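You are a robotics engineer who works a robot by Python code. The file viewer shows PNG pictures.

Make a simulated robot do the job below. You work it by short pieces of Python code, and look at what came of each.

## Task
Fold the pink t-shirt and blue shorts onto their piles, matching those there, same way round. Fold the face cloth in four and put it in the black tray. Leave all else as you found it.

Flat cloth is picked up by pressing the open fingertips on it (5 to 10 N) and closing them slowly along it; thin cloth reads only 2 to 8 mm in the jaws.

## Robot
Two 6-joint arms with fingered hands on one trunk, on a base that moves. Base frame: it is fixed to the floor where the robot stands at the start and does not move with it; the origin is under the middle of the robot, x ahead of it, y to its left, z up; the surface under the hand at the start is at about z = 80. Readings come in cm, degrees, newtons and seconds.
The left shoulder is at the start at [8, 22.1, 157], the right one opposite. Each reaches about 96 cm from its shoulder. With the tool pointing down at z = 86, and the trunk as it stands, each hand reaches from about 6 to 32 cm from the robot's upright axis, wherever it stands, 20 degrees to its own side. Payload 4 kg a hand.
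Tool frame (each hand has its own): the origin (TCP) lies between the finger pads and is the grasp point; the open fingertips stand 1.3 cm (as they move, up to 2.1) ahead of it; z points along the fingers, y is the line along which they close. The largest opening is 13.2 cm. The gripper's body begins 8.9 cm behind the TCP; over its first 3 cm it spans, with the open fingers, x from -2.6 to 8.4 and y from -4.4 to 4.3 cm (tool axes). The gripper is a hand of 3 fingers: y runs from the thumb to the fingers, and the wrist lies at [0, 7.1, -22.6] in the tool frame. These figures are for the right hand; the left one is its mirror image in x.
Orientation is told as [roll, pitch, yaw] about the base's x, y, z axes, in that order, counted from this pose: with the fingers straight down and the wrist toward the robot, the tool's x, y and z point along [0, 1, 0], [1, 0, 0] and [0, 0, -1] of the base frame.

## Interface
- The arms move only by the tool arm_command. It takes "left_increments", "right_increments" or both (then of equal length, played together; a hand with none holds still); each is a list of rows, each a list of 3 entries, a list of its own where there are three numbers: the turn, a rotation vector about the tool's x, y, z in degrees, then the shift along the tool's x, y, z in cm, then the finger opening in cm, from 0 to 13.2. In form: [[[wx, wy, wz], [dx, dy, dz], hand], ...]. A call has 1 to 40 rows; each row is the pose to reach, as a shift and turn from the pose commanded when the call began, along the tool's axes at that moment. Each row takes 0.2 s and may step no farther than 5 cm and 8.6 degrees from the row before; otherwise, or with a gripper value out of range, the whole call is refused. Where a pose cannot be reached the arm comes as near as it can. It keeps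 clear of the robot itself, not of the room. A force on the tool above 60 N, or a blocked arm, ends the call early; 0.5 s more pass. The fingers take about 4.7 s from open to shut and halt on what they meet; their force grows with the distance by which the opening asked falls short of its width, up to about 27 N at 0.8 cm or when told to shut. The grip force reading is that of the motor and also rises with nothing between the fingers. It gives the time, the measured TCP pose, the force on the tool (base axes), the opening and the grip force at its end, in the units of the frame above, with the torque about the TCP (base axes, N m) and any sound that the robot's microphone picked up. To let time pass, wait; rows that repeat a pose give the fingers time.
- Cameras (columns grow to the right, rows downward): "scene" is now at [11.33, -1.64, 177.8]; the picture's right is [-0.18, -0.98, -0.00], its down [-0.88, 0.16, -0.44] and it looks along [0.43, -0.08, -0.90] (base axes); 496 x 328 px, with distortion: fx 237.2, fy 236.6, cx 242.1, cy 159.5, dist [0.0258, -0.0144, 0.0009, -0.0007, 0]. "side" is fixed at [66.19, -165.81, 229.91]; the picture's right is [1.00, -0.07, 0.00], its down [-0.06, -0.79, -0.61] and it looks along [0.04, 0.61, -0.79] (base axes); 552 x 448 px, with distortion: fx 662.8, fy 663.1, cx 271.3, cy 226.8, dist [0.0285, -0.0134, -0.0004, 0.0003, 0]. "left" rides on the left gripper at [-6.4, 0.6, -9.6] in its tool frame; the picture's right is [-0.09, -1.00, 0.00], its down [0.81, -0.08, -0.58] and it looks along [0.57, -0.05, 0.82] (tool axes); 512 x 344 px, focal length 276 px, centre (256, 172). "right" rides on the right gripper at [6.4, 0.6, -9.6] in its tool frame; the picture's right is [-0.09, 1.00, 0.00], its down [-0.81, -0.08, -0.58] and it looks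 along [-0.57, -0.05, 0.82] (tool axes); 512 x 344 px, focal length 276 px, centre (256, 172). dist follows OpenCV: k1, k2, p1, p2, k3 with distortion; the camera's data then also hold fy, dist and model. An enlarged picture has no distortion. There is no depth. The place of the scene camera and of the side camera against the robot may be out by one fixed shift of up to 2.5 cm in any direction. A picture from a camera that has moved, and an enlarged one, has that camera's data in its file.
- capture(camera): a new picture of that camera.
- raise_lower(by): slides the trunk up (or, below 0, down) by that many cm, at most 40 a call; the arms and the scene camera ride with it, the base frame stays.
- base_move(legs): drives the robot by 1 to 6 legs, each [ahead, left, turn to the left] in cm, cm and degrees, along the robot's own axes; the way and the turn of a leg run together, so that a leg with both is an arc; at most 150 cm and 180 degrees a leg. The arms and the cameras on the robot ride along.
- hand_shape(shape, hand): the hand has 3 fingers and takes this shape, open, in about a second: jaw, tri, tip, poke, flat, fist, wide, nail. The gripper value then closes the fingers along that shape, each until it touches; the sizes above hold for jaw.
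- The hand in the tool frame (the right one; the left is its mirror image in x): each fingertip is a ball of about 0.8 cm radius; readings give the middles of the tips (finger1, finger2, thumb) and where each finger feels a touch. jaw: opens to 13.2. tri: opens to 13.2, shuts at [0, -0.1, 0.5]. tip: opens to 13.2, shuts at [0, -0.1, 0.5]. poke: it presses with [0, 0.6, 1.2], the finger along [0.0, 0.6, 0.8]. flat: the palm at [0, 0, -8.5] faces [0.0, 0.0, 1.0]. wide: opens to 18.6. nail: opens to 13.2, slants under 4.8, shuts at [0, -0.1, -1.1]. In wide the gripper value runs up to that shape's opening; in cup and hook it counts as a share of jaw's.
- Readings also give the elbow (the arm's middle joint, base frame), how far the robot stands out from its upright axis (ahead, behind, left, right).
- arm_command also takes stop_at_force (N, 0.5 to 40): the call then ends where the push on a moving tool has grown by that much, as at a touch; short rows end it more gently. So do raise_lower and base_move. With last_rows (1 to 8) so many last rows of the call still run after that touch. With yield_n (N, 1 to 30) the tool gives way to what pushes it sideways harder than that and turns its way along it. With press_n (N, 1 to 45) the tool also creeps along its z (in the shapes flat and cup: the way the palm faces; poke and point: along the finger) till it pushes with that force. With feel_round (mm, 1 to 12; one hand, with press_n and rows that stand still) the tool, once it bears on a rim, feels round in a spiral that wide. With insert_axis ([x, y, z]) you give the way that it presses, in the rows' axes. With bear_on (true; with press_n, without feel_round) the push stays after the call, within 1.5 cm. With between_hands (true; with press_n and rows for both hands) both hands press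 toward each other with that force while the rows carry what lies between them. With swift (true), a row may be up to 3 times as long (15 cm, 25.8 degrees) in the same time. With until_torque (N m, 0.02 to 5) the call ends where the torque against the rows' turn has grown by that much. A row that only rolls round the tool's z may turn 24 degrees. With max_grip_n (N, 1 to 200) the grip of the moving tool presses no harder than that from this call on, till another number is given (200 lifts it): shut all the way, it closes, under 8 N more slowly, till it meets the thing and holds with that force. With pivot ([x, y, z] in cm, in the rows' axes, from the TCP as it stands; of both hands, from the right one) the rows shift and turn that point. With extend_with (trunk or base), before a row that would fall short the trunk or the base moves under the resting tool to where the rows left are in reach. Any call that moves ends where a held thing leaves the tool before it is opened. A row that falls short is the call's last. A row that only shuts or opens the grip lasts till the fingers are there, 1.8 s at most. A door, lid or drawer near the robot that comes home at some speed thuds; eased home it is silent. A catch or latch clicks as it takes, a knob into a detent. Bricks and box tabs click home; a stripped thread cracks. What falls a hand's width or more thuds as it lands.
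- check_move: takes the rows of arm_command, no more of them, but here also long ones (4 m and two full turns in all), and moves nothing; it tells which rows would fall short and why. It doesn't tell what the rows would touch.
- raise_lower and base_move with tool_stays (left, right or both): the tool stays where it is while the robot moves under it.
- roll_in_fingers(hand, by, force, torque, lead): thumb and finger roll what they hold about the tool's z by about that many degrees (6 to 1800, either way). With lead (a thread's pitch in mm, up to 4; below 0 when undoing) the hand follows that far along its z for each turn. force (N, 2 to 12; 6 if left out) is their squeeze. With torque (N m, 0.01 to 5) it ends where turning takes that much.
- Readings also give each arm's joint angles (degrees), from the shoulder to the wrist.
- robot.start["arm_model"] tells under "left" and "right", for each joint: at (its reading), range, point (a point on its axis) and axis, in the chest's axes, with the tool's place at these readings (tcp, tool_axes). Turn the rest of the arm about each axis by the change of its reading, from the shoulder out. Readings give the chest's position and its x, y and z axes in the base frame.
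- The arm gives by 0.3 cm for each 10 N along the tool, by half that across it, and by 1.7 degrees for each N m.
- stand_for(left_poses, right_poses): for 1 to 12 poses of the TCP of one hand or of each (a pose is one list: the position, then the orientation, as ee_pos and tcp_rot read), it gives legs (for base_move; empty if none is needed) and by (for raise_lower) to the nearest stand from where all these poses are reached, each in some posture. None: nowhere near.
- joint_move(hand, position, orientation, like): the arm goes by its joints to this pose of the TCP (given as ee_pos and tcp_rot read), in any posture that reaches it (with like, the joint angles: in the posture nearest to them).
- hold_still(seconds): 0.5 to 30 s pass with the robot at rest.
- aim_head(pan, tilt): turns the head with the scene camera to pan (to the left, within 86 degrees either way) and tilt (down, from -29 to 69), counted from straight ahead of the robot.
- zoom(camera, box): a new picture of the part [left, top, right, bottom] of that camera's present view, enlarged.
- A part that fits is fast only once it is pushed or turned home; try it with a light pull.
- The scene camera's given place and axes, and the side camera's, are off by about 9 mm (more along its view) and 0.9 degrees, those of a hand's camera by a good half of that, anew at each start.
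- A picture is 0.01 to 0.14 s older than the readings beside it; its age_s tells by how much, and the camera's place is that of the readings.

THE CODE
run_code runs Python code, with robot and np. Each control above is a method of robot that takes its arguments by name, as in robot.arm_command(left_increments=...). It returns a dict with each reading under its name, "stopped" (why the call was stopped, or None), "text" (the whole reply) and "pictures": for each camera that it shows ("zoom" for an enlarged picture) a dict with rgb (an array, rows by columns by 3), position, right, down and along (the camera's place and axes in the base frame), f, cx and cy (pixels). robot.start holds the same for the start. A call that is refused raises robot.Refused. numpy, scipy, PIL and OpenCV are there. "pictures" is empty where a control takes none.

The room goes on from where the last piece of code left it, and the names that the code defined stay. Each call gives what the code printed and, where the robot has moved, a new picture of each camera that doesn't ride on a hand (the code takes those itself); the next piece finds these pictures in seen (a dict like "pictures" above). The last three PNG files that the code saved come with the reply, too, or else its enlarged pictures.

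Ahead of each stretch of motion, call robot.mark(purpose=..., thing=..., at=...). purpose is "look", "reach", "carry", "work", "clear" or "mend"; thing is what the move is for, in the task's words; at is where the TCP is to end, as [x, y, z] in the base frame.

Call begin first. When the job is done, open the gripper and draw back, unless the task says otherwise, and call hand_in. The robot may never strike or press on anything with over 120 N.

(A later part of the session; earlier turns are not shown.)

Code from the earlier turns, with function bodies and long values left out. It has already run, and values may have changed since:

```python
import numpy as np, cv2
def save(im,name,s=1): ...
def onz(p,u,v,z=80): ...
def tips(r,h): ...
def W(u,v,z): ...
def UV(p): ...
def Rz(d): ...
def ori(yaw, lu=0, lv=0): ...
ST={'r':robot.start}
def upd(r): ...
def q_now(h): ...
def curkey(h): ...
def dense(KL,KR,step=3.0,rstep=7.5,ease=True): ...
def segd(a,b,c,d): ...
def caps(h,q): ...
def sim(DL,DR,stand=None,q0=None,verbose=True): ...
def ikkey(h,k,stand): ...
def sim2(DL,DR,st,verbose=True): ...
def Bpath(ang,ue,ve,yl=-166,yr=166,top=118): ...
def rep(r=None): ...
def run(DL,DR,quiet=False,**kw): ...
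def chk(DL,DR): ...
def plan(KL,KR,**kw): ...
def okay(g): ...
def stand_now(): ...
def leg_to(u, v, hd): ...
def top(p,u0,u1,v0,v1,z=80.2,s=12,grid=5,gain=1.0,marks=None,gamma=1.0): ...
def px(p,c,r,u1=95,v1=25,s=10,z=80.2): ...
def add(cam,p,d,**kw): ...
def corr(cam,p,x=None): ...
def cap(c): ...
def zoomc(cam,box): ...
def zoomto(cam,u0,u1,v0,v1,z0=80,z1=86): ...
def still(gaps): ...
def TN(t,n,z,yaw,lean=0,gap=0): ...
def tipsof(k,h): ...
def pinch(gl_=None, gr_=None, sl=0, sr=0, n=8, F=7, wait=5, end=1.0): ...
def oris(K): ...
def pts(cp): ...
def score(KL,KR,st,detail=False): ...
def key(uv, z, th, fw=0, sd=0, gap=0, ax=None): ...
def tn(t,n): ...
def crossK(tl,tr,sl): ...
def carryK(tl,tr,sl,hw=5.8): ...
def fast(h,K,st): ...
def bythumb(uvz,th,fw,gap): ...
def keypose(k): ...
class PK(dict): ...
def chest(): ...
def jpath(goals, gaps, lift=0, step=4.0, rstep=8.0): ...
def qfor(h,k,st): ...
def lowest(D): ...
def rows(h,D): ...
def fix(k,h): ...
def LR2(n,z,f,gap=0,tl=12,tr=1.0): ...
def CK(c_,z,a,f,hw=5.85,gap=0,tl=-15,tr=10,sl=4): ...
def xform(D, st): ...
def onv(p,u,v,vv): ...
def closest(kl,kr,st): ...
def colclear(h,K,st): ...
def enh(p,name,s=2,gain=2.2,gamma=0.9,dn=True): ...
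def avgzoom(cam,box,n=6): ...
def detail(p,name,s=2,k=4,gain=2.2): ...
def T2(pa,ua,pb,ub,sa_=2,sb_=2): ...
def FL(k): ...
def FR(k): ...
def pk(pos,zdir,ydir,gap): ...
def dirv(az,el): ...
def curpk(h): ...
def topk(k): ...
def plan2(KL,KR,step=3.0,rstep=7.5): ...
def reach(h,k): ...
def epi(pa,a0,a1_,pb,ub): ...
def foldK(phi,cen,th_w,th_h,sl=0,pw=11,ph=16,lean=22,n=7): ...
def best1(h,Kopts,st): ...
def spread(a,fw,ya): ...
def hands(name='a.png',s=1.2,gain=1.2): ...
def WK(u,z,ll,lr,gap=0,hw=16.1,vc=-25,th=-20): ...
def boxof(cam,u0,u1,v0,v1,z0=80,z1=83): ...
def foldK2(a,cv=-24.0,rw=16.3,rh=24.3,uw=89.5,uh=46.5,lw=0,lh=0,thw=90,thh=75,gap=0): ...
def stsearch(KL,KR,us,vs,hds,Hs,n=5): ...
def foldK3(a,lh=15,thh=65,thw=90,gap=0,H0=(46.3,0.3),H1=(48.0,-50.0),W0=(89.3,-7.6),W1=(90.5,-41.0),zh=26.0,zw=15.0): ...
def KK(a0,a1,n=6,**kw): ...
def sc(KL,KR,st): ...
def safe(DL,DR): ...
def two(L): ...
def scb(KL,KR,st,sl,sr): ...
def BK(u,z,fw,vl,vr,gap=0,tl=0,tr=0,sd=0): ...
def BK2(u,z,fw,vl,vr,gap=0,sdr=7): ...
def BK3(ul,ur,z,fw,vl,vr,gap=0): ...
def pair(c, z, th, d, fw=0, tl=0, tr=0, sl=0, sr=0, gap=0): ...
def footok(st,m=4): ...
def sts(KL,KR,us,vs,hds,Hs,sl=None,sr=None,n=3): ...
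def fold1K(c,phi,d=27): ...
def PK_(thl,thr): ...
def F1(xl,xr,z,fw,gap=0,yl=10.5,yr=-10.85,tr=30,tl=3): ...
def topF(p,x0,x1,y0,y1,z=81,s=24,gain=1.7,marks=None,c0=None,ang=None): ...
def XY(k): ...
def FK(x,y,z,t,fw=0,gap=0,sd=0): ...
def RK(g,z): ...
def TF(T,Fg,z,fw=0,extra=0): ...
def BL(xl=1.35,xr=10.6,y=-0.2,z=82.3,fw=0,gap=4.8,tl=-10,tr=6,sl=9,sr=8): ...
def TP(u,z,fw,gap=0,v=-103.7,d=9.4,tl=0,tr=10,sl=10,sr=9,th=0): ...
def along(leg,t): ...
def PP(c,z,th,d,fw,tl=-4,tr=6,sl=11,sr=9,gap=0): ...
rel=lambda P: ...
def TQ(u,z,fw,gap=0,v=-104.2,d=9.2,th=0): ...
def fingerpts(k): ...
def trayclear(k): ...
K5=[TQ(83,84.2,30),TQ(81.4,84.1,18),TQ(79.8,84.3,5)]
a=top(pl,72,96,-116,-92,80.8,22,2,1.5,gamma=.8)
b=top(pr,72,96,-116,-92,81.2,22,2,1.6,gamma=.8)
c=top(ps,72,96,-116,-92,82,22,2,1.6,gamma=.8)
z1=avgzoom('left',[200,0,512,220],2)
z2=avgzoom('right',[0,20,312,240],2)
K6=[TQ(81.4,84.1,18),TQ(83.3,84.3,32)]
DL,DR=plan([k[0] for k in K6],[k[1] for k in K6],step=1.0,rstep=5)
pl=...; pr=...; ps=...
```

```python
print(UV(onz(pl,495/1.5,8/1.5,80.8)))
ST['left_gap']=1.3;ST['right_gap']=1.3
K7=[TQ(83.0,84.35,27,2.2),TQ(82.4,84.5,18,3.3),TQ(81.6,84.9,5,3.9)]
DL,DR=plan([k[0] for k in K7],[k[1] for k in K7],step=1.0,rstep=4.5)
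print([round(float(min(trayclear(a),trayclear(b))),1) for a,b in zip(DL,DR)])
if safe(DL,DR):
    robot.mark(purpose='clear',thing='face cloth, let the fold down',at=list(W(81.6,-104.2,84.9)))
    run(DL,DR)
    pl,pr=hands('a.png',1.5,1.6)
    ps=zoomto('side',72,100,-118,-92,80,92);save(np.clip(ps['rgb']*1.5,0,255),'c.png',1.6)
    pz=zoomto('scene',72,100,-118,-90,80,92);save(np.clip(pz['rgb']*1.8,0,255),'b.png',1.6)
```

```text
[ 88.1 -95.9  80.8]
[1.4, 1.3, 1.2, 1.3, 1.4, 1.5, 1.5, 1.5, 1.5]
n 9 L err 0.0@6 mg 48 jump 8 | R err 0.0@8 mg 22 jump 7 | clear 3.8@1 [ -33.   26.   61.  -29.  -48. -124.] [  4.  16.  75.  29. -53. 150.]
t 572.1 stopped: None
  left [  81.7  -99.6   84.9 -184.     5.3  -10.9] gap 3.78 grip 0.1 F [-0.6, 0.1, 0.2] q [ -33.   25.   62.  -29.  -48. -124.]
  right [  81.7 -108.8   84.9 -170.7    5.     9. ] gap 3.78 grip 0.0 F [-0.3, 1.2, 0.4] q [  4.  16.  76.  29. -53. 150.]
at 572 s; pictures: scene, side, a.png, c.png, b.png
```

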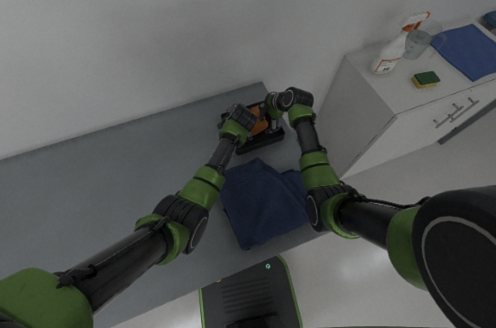

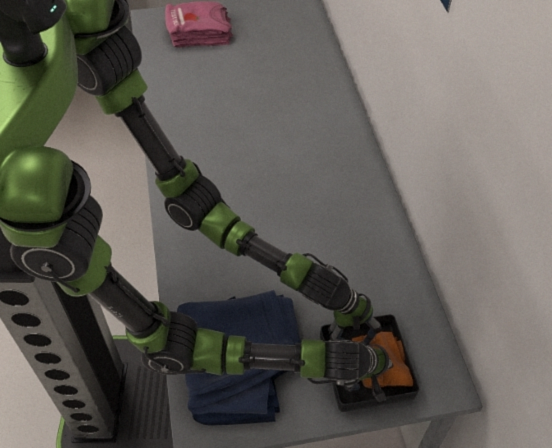

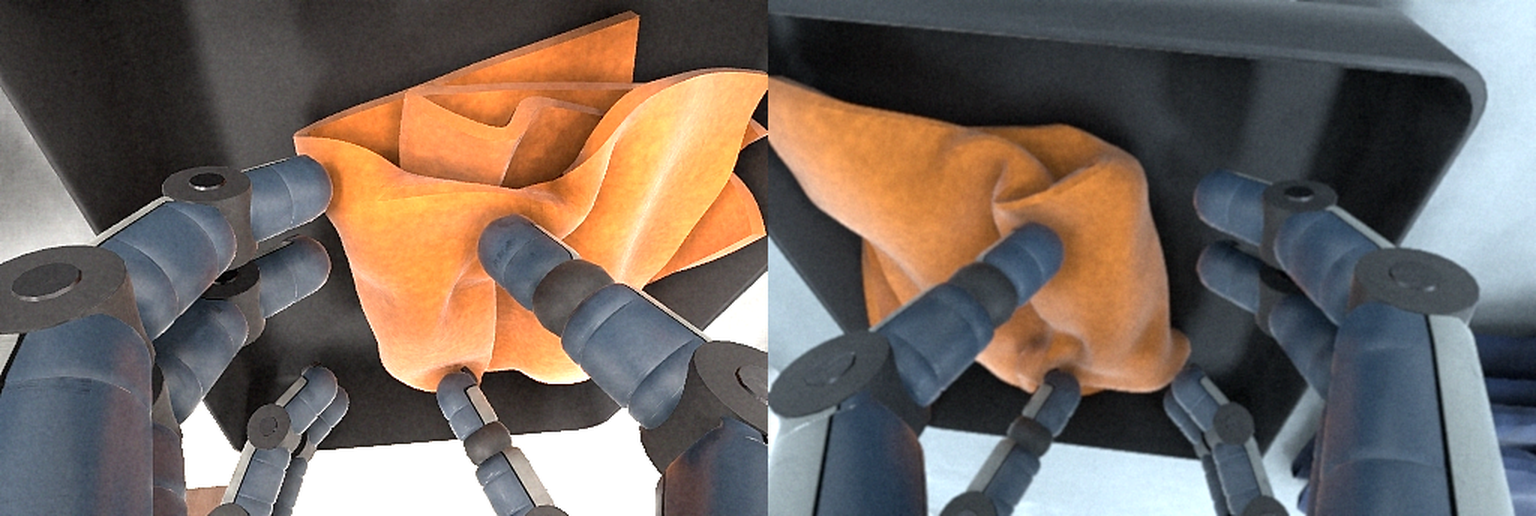

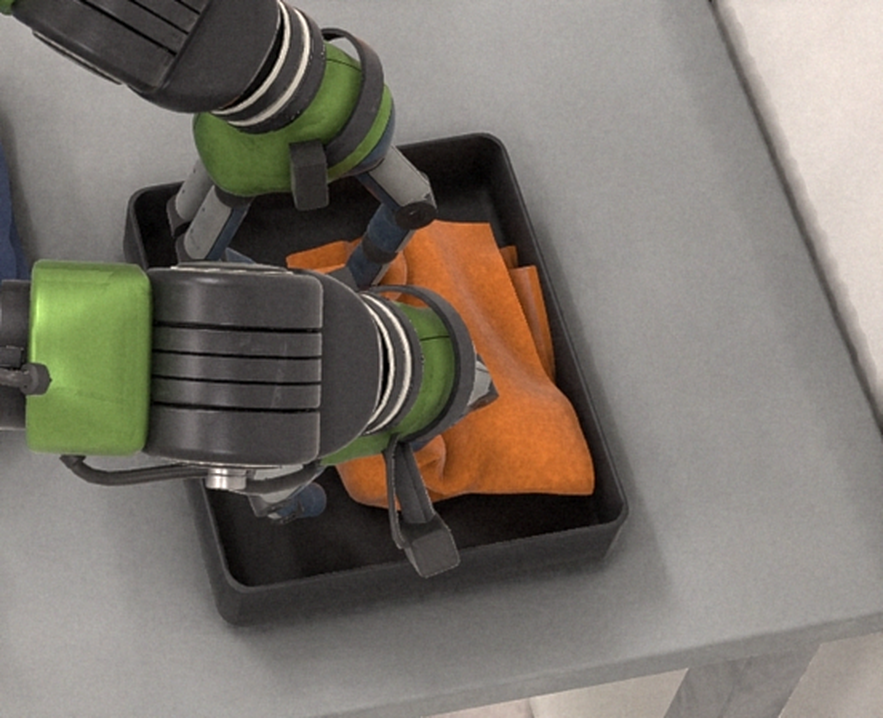

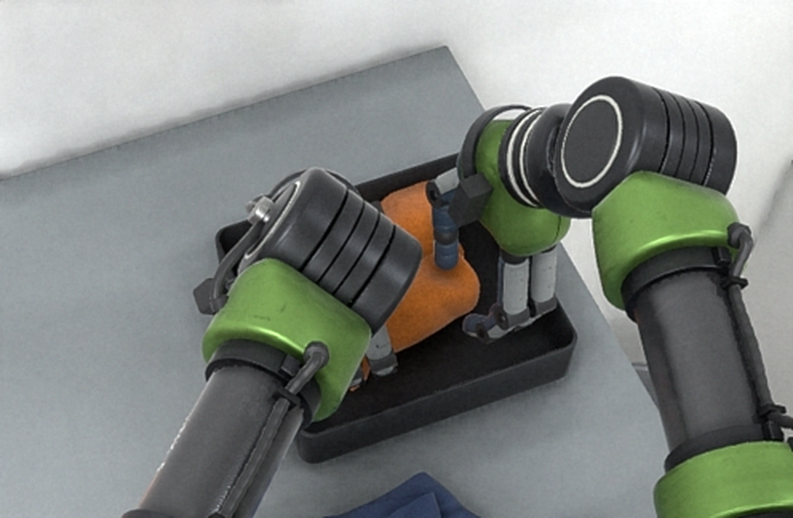

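```python
def TH(u,z,fw,gap,vl=-99.9,vr=-108.3,tl=-4,tr=9,sl=10,sr=9):
    out=[]
    for v,t,sd in ((vl,tl,-sl),(vr,tr,sr)):
        k=key((0,0),0,t,fw,sd,gap,0);k[3]-=360;R=oris([k])[0];k[:3]=np.array([u,v,z])-R@np.array([0,-(gap/2+.87),.42]);out.append(k)
    return out
print(tipsof(curkey('left'),'left').round(1),tipsof(curkey('right'),'right').round(1))
K8=[TH(84.8,84.0,-10,5),TH(84.0,83.45,-21,6),TH(81,83.35,-24,6.1),TH(78.6,83.35,-24,6.1)]
DL,DR=plan([k[0] for k in K8],[k[1] for k in K8],step=1.0,rstep=5.5)
print([round(float(min(trayclear(a),trayclear(b))),1) for a,b in zip(DL,DR)]);print(safe(DL,DR))
```

```text
[[  78.8 -100.7   84.3]
 [  79.   -98.3   83.9]
 [  84.5  -99.8   84.7]] [[  79.1 -110.3   83.9]
 [  78.7 -108.    84.3]
 [  84.5 -108.3   84.8]]
[1.6, 1.6, 1.8, 1.9, 1.8, 1.4, 0.9, 0.2, 0.0, 0.2, 0.8, 1.4, 1.8]
n 13 L err 0.0@9 mg 31 jump 7 | R err 0.0@9 mg 12 jump 6 | clear 3.7@3 [ -30.   33.   52.   -2.  -66. -139.] [  3.  25.  65.  18. -78. 160.]
True
at 572 s; pictures: scene, side
```

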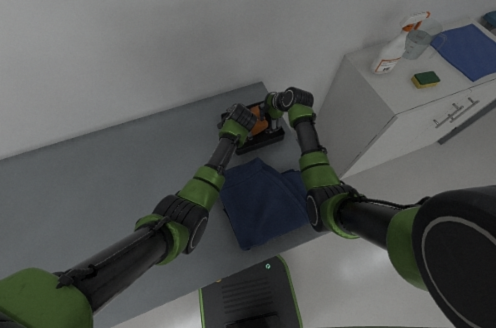

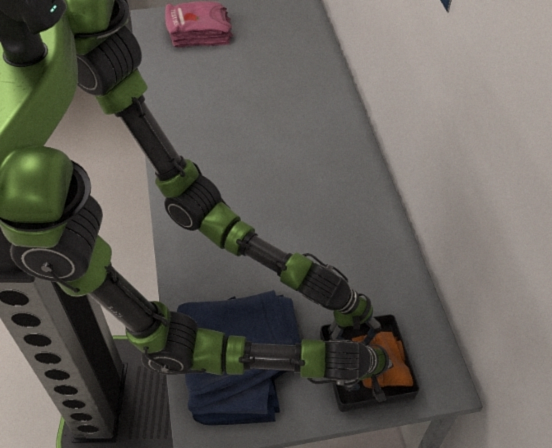

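```python
K8=[TH(84.8,84.0,-10,5.2),TH(84.2,83.45,-22,6.9),TH(81.2,83.35,-26,7.1)]
DL,DR=plan([k[0] for k in K8],[k[1] for k in K8],step=1.0,rstep=5.5)
print([round(float(min(trayclear(a),trayclear(b))),1) for a,b in zip(DL,DR)])
if safe(DL,DR):
    robot.mark(purpose='work',thing='face cloth, stroke the fold flat',at=list(W(*K8[-1][0][:3])))
    run(DL,DR)
    pl,pr=hands('a.png',1.5,1.6)
    ps=zoomto('side',72,100,-118,-92,80,92);save(np.clip(ps['rgb']*1.5,0,255),'c.png',1.6)
```

```text
[1.6, 1.6, 1.7, 1.7, 1.7, 1.3, 1.0, 0.7, 0.6, 0.6, 0.8]
n 11 L err 0.0@8 mg 30 jump 5 | R err 0.0@7 mg 12 jump 5 | clear 3.8@3 [ -28.   39.   42.    0.  -63. -142.] [  2.  31.  56.  17. -77. 160.]
t 574.8 stopped: None
  left [  77.4  -99.3   85.6 -184.   -26.   -10. ] gap 7.01 grip 0.1 F [0.5, 1.1, -0.3] q [ -28.   38.   45.    0.  -64. -142.]
  right [  77.4 -109.2   85.5 -171.3  -25.8    9.4] gap 7.01 grip 0.1 F [-0.4, 0.6, 2.6] q [  2.  30.  58.  17. -78. 160.]
at 575 s; pictures: scene, side, a.png, c.png
```

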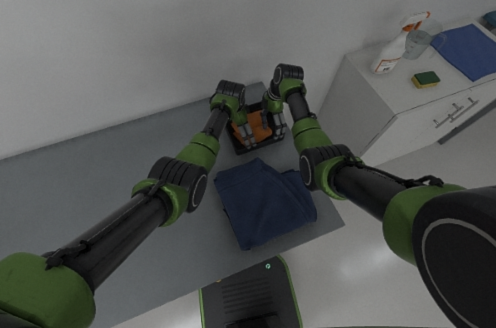

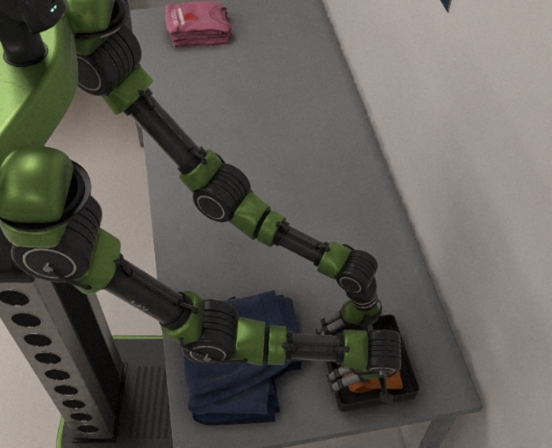

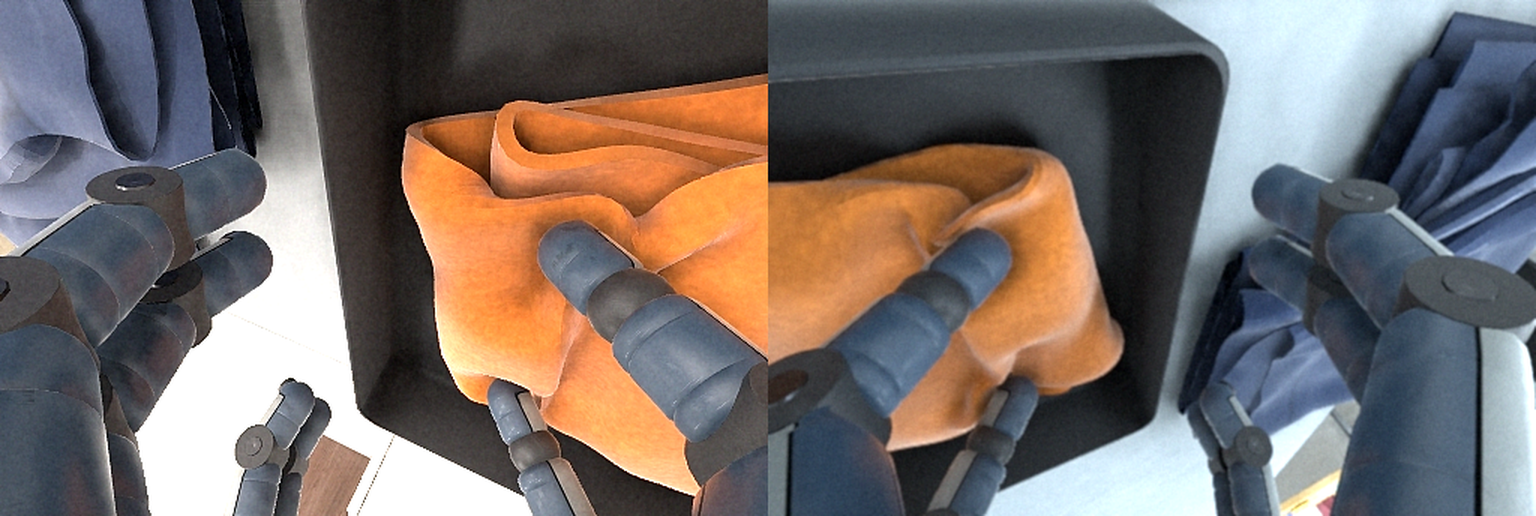

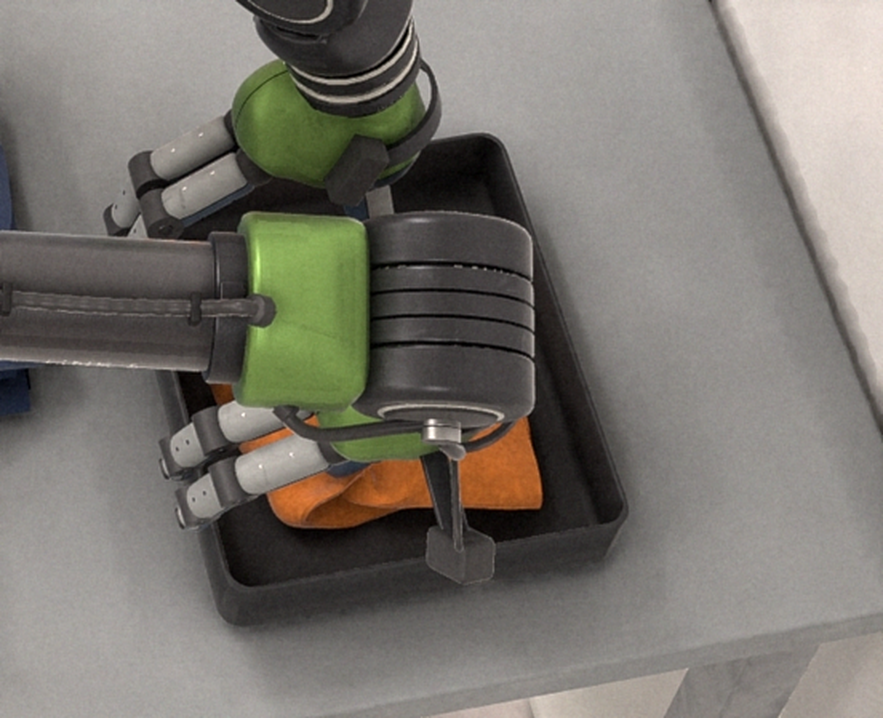

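```python
a=top(pl,72,96,-116,-92,81.5,22,2,1.4,gamma=.8);b=top(pr,72,96,-116,-92,81.8,22,2,1.6,gamma=.8)
pz=zoomto('scene',72,96,-116,-92,80,88);c=top(pz,72,96,-116,-92,82.5,22,2,1.9,gamma=.8)
save(np.hstack([a,b,c]),'a.png',1.0)
z1=avgzoom('left',[240,30,512,300],2);save(np.clip(z1['rgb']*1.3,0,255),'b.png',2)
z2=avgzoom('right',[0,60,272,320],2);save(np.clip(z2['rgb']*1.5,0,255),'c.png',2)
```

```text
at 575 s; pictures: a.png, b.png, c.png
```

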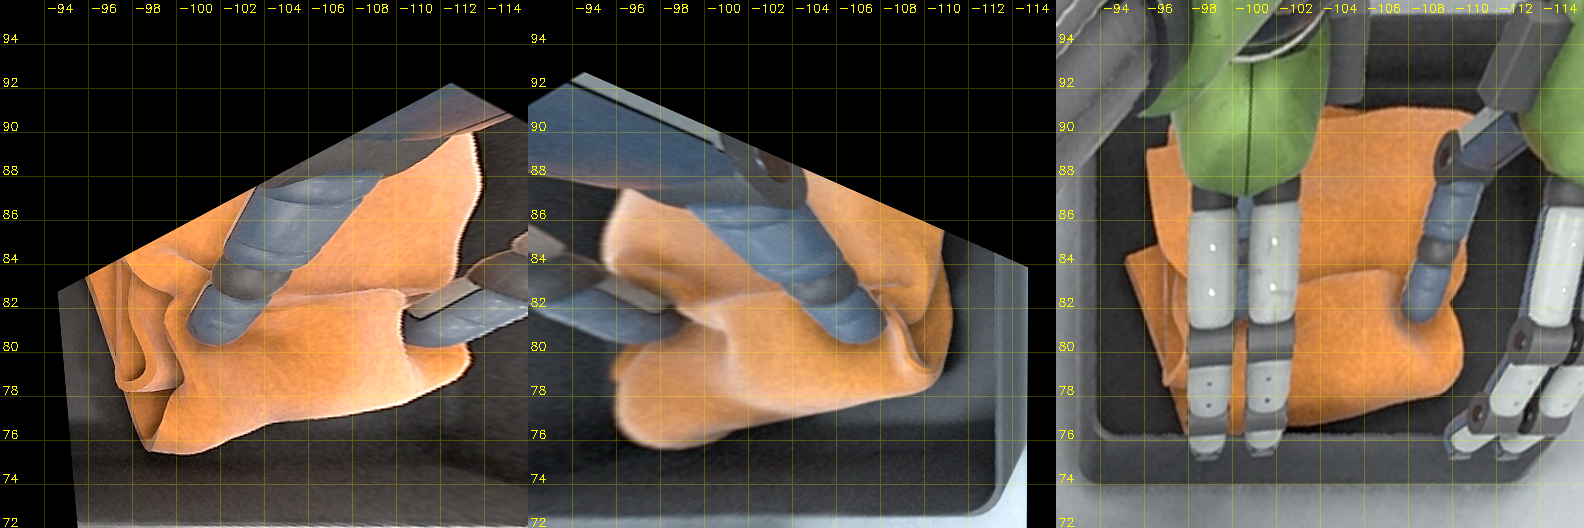

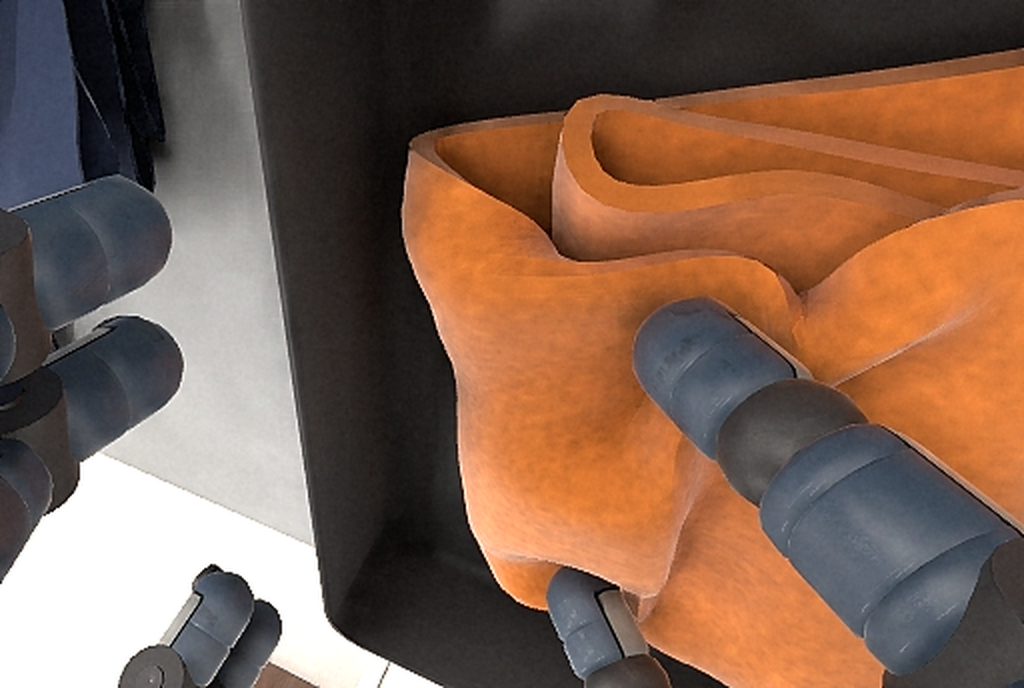

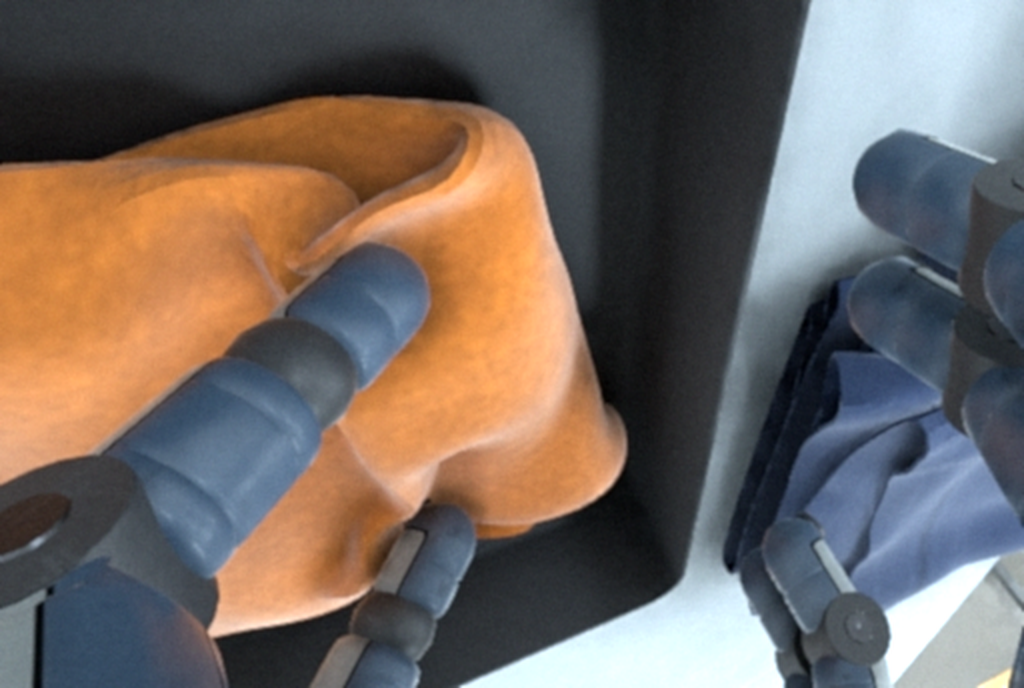

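```python
K9=[TH(83.1,83.35,-25,7.1),TH(83.3,85.0,-22,7.0),TH(84.5,89.5,-8,6.5,vl=-99,vr=-109.2)]
DL,DR=plan([k[0] for k in K9],[k[1] for k in K9],step=1.3,rstep=6)
print([round(float(min(trayclear(a),trayclear(b))),1) for a,b in zip(DL,DR)])
if safe(DL,DR):
    robot.mark(purpose='mend',thing='face cloth, pleat on top',at=list(W(*K9[-1][0][:3])))
    run(DL,DR)
    pl,pr=hands('a.png',1.5,1.6)
    ps=zoomto('side',72,100,-118,-92,80,92)
    pz=zoomto('scene',72,96,-116,-92,80,88)
    a=top(pl,72,96,-116,-92,81.5,22,2,1.4,gamma=.8);b=top(pr,72,96,-116,-92,81.8,22,2,1.6,gamma=.8);c=top(pz,72,96,-116,-92,82.5,22,2,1.9,gamma=.8)
    save(np.hstack([a,b,c]),'b.png',1.0);save(np.clip(ps['rgb']*1.5,0,255),'c.png',1.6)
```

```text
[0.6, 0.6, 0.9, 2.0, 2.8, 3.7, 4.3, 4.7]
n 8 L err 0.0@2 mg 30 jump 8 | R err 0.0@2 mg 12 jump 7 | clear 4.0@3 [ -30.   29.   67.  -13.  -65. -138.] [  4.  23.  77.  22. -72. 158.]
t 577.1 stopped: None
  left [  80.5  -98.6   90.4 -183.8   -8.2   -9.9] gap 6.46 grip 0.1 F [-0.7, 0.9, 0.2] q [ -30.   29.   68.  -13.  -66. -138.]
  right [  80.5 -109.9   90.4 -170.8   -8.4    8.8] gap 6.46 grip 0.1 F [-0.5, 1.0, 0.5] q [  4.  23.  78.  21. -73. 158.]
at 577 s; pictures: scene, side, a.png, b.png, c.png
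```

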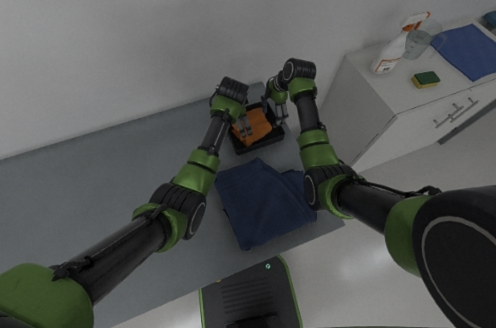

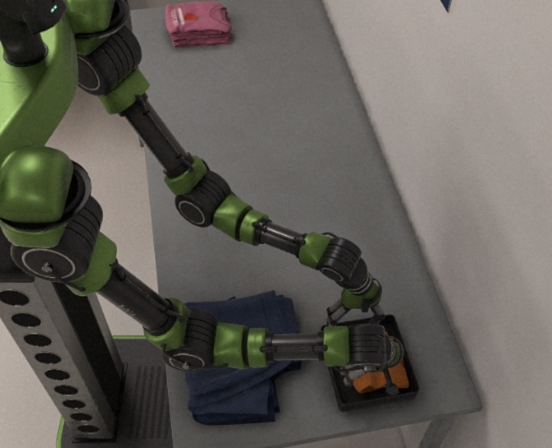

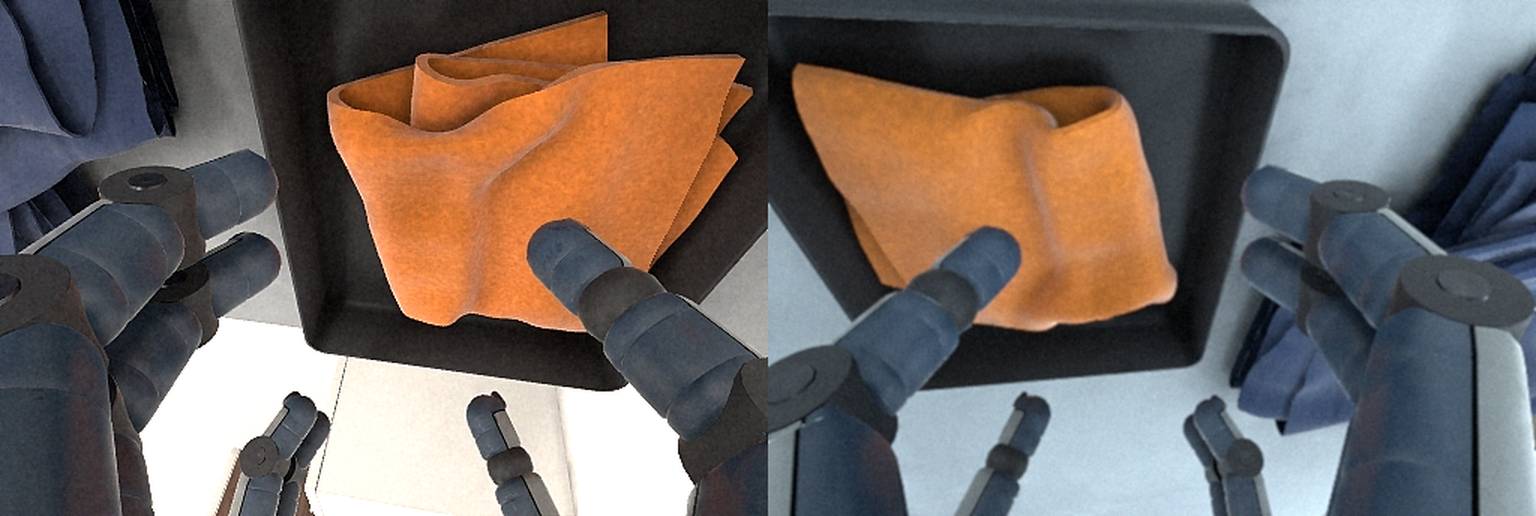

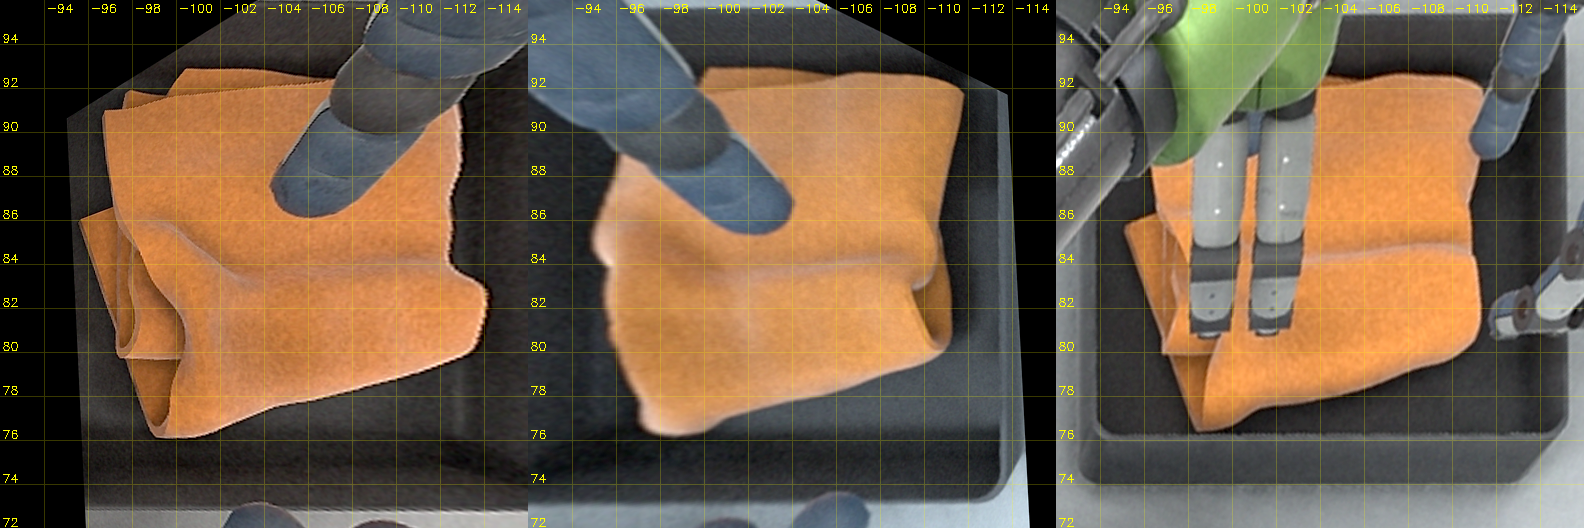

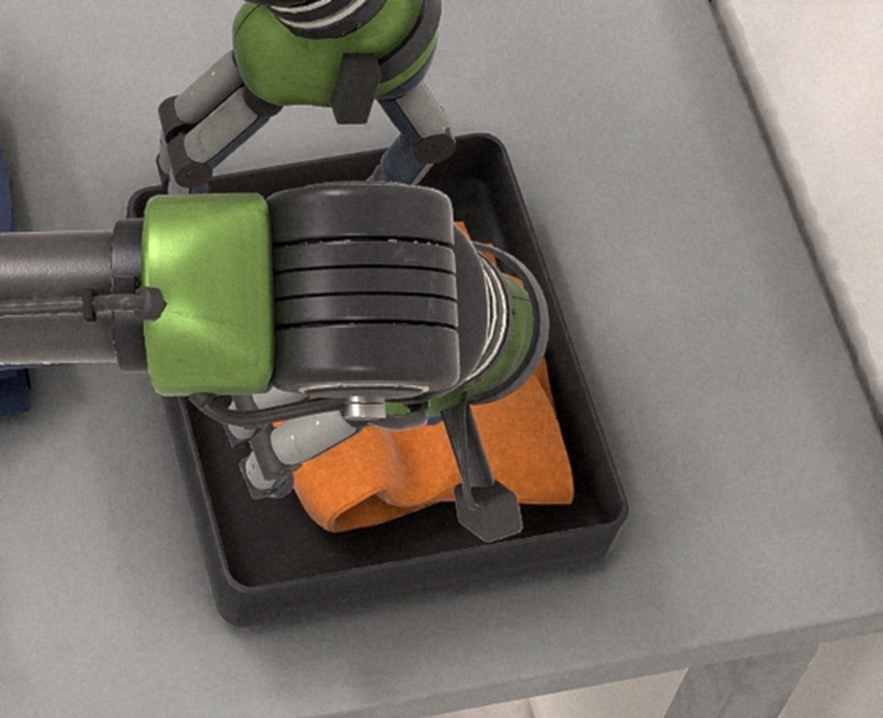

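```python
def LT(u,v,z,fw=-22,gap=11,t=-4,sl=11):
    k=key((0,0),0,t,fw,-sl,gap,0);k[3]-=360;R=oris([k])[0];k[:3]=np.array([u,v,z])-R@np.array([0,-(gap/2+.87),.42]);return k
KL=[LT(84.8,-97,88,-16,9.5),LT(84.7,-96.0,85.2)]
DL,DR=plan(KL,None,step=2)
D2,_=plan(KL+[LT(84.6,-96.15,81.7),LT(89.2,-96.5,81.7)],None,step=1.5)
print([round(float(trayclear(a)),1) for a in D2],safe(D2,None))
if safe(DL,None):
    robot.mark(purpose='mend',thing='face cloth, lowest corner',at=list(W(*LT(84.6,-96.15,81.7)[:3])))
    run(DL,None)
    pl,pr=hands('a.png',1.5,1.6)
    print(ST['r']['left_fingertips'],tipsof(curkey('left'),'left').round(1))
    pz=zoomto('scene',72,96,-116,-92,80,88)
    a=top(pl,72,96,-106,-92,80.9,30,2,1.4,gamma=.8,marks=[(84.6,-96.15)]);c=top(pz,72,96,-106,-92,80.9,30,2,1.9,gamma=.8)
    save(np.hstack([a,c]),'b.png',1.0)
```

```text
n 14 L err 0.0@12 mg 25 jump 8 | R err 0.0@0 mg 99 jump 0 | clear 5.5@0 [ -22.   45.   30.    1.  -53. -147.] [  4.  23.  78.  21. -73. 158.]
[4.7, 4.6, 4.6, 4.4, 3.7, 2.8, 1.4, 0.8, 0.5, 0.4, 0.3, 0.0, 0.0, 0.0] True
n 9 L err 0.0@3 mg 27 jump 3 | R err 0.0@0 mg 99 jump 0 | clear 5.4@0 [ -24.   32.   60.   -0.  -69. -145.] [  4.  23.  78.  21. -73. 158.]
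t 579.4 stopped: None
  left [  78.9  -95.3   87.9 -184.1  -22.   -11. ] gap 11.17 grip 0.1 F [-0.5, 0.4, 0.3] q [ -24.   31.   61.   -0.  -70. -145.]
  right [  80.5 -109.9   90.4 -170.8   -8.4    8.8] gap 6.46 grip 0.1 F [-0.6, 0.9, 0.6] q [  4.  23.  78.  21. -73. 158.]
[[-1.14, 6.37, 0.6], [1.18, 6.32, 0.55], [-0.01, -6.41, 0.39]] [[ 72.8 -95.9  90. ]
 [ 72.9 -93.5  89.5]
 [ 84.7 -96.   85.2]]
at 579 s; pictures: scene, side, a.png, b.png
```

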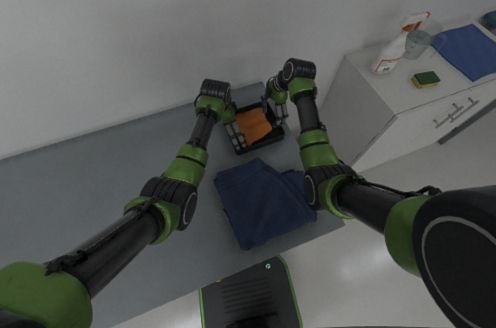

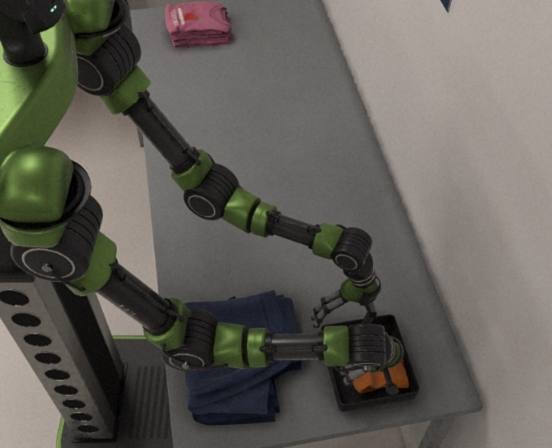

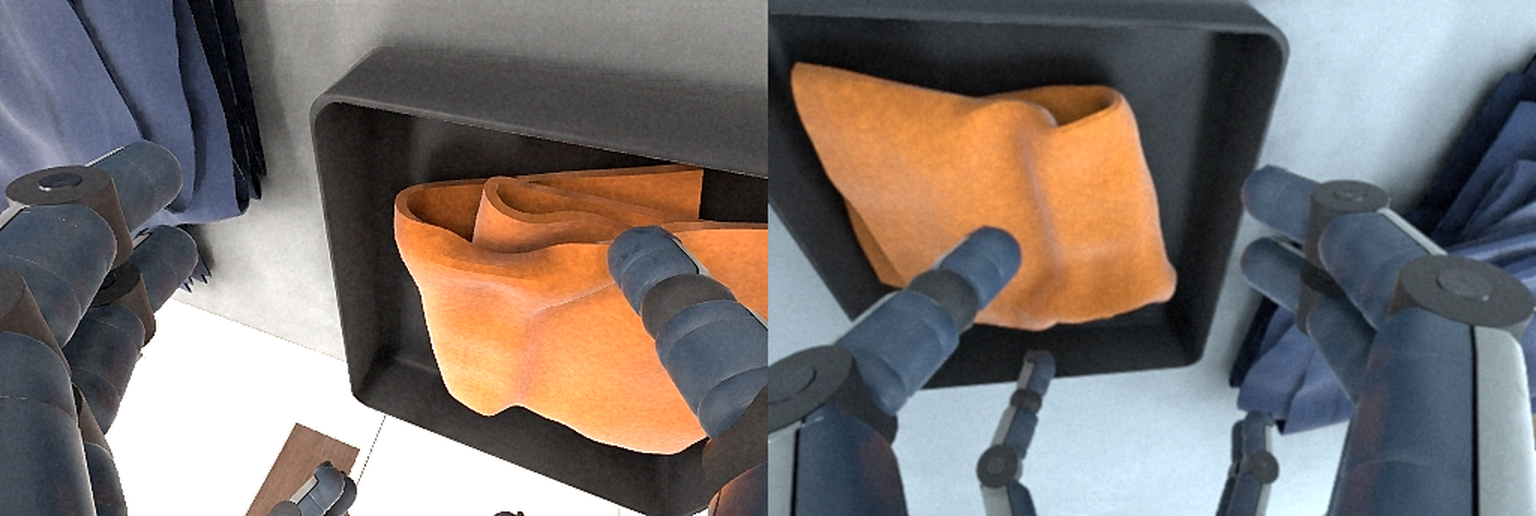

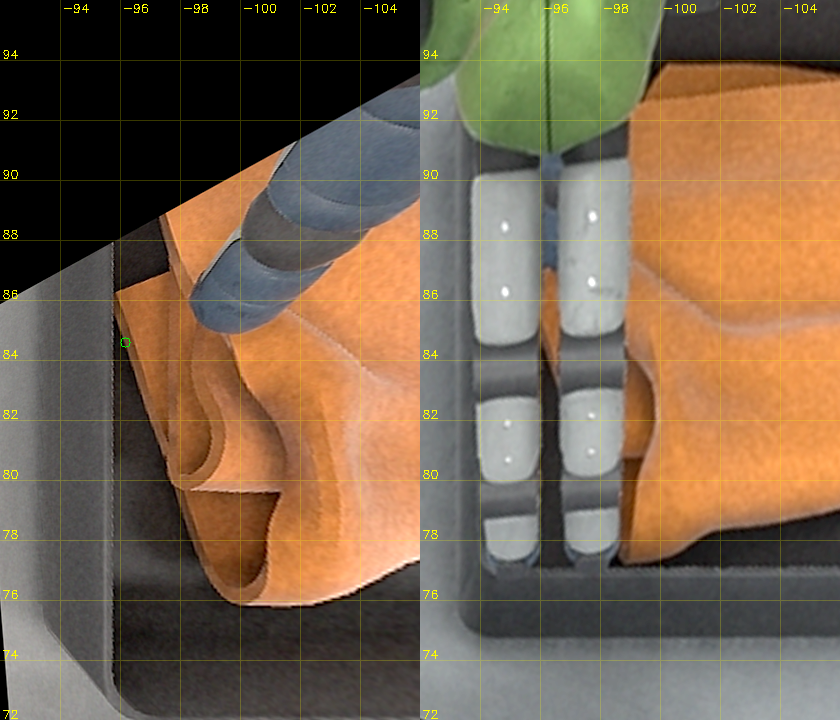

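```python
KL=[LT(85.0,-95.6,84.7),LT(85.2,-95.8,83.4),LT(85.3,-96.45,82.35)]
DL,DR=plan(KL,None,step=1.0)
print([round(float(trayclear(a)),1) for a in DL])
if safe(DL,None):
    run(DL,None,stop_at_force=4)
    pl,pr=hands('a.png',1.5,1.6)
    print(tipsof(curkey('left'),'left').round(1))
    z1=avgzoom('left',[290,120,512,300],2);save(np.clip(z1['rgb']*1.5,0,255),'b.png',2)
```

```text
[0.7, 0.4, 0.4, 0.5, 0.7, 0.7]
n 6 L err 0.0@0 mg 27 jump 2 | R err 0.0@0 mg 99 jump 0 | clear 9.4@5 [ -24.   34.   50.   -0.  -62. -145.] [  4.  23.  78.  21. -73. 158.]
t 581.2 stopped: None
  left [  79.6  -95.6   85.  -184.   -22.1  -10.9] gap 11.17 grip 0.0 F [0.2, 1.5, 0.4] q [ -24.   33.   52.   -0.  -63. -145.]
  right [  80.5 -109.9   90.4 -170.8   -8.4    8.8] gap 6.46 grip 0.0 F [-0.7, 1.0, 0.5] q [  4.  23.  78.  21. -73. 158.]
[[ 73.5 -96.2  87.1]
 [ 73.5 -93.9  86.6]
 [ 85.3 -96.4  82.3]]
at 581 s; pictures: scene, side, a.png, b.png
```

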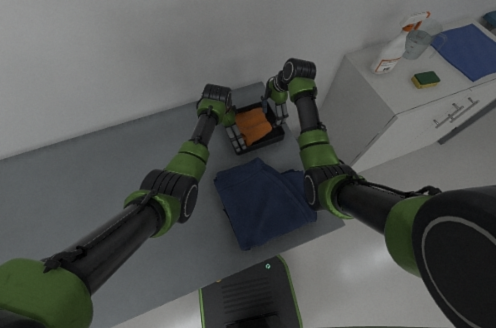

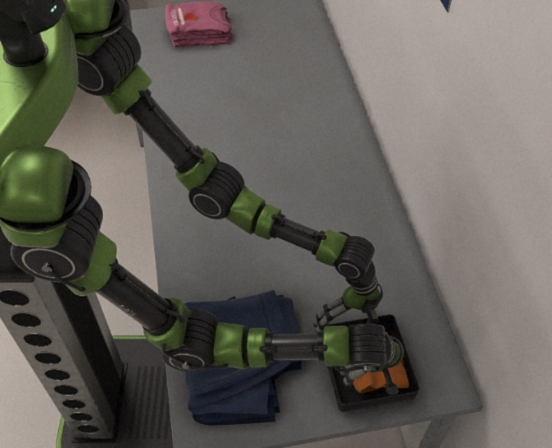

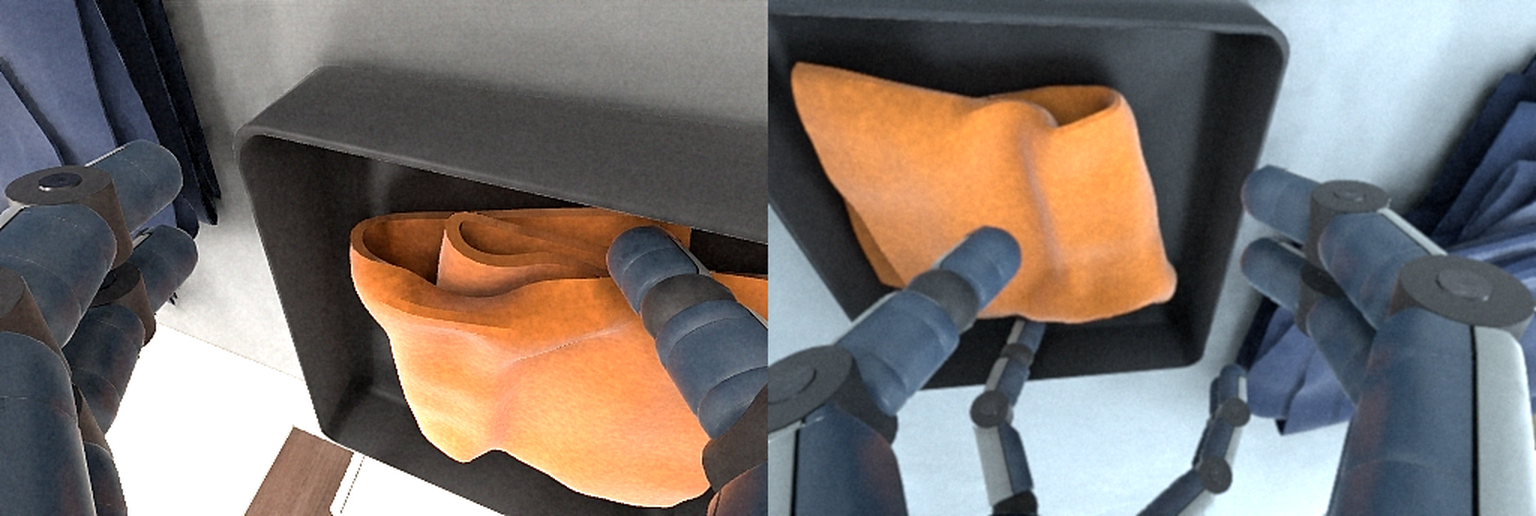

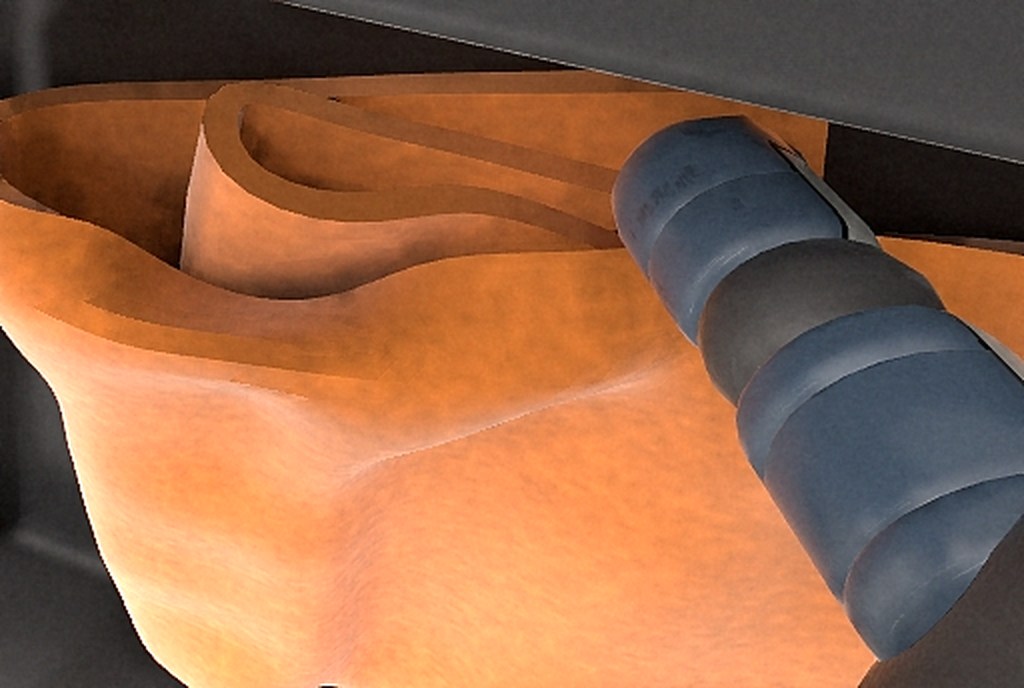

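```python
DL=np.array([LT(85.35,-96.45,82.25,-24),LT(85.4,-96.45,82.2,-26),LT(85.4,-96.45,82.2,-26),LT(85.4,-96.45,82.2,-26),LT(85.4,-96.45,82.2,-26)]+[LT(85.4+4.0*s,-96.45-0.4*s,82.2,-26) for s in (0.08,0.22,0.4,0.58,0.76,0.92,1,1)])
if safe(DL,None):
    robot.mark(purpose='mend',thing='face cloth, draw the lowest corner level',at=list(W(*DL[-1][:3])))
    run(DL,None,press_n=3.5)
    pl,pr=hands('a.png',1.5,1.6)
    print(tipsof(curkey('left'),'left').round(1))
    pz=zoomto('scene',72,96,-116,-92,80,88)
    a=top(pl,72,96,-116,-92,81.3,22,2,1.4,gamma=.8);b=top(pr,72,96,-116,-92,82,22,2,1.6,gamma=.8);c=top(pz,72,96,-116,-92,82.5,22,2,1.9,gamma=.8)
    save(np.hstack([a,b,c]),'b.png',1.0)
```

```text
n 13 L err 0.3@11 mg 10 jump 11 | R err 0.0@0 mg 99 jump 0 | clear 9.4@7 [ -21.   54.   12.    4.  -48. -150.] [  4.  23.  78.  21. -73. 158.]
t 584.1 stopped: None
  left [  83.4  -96.7   84.5 -184.3  -24.7  -11.3] gap 11.07 grip 0.1 F [-4.4, 1.6, 12.6] q [ -22.   52.   15.    3.  -47. -149.]
  right [  80.4 -109.9   90.5 -170.8   -8.3    8.8] gap 6.46 grip 0.0 F [-1.1, 1.0, 0.8] q [  4.  23.  78.  21. -73. 158.]
[[ 77.3 -97.2  86.8]
 [ 77.4 -94.9  86.3]
 [ 89.  -97.5  81.5]]
at 584 s; pictures: scene, side, a.png, b.png
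```

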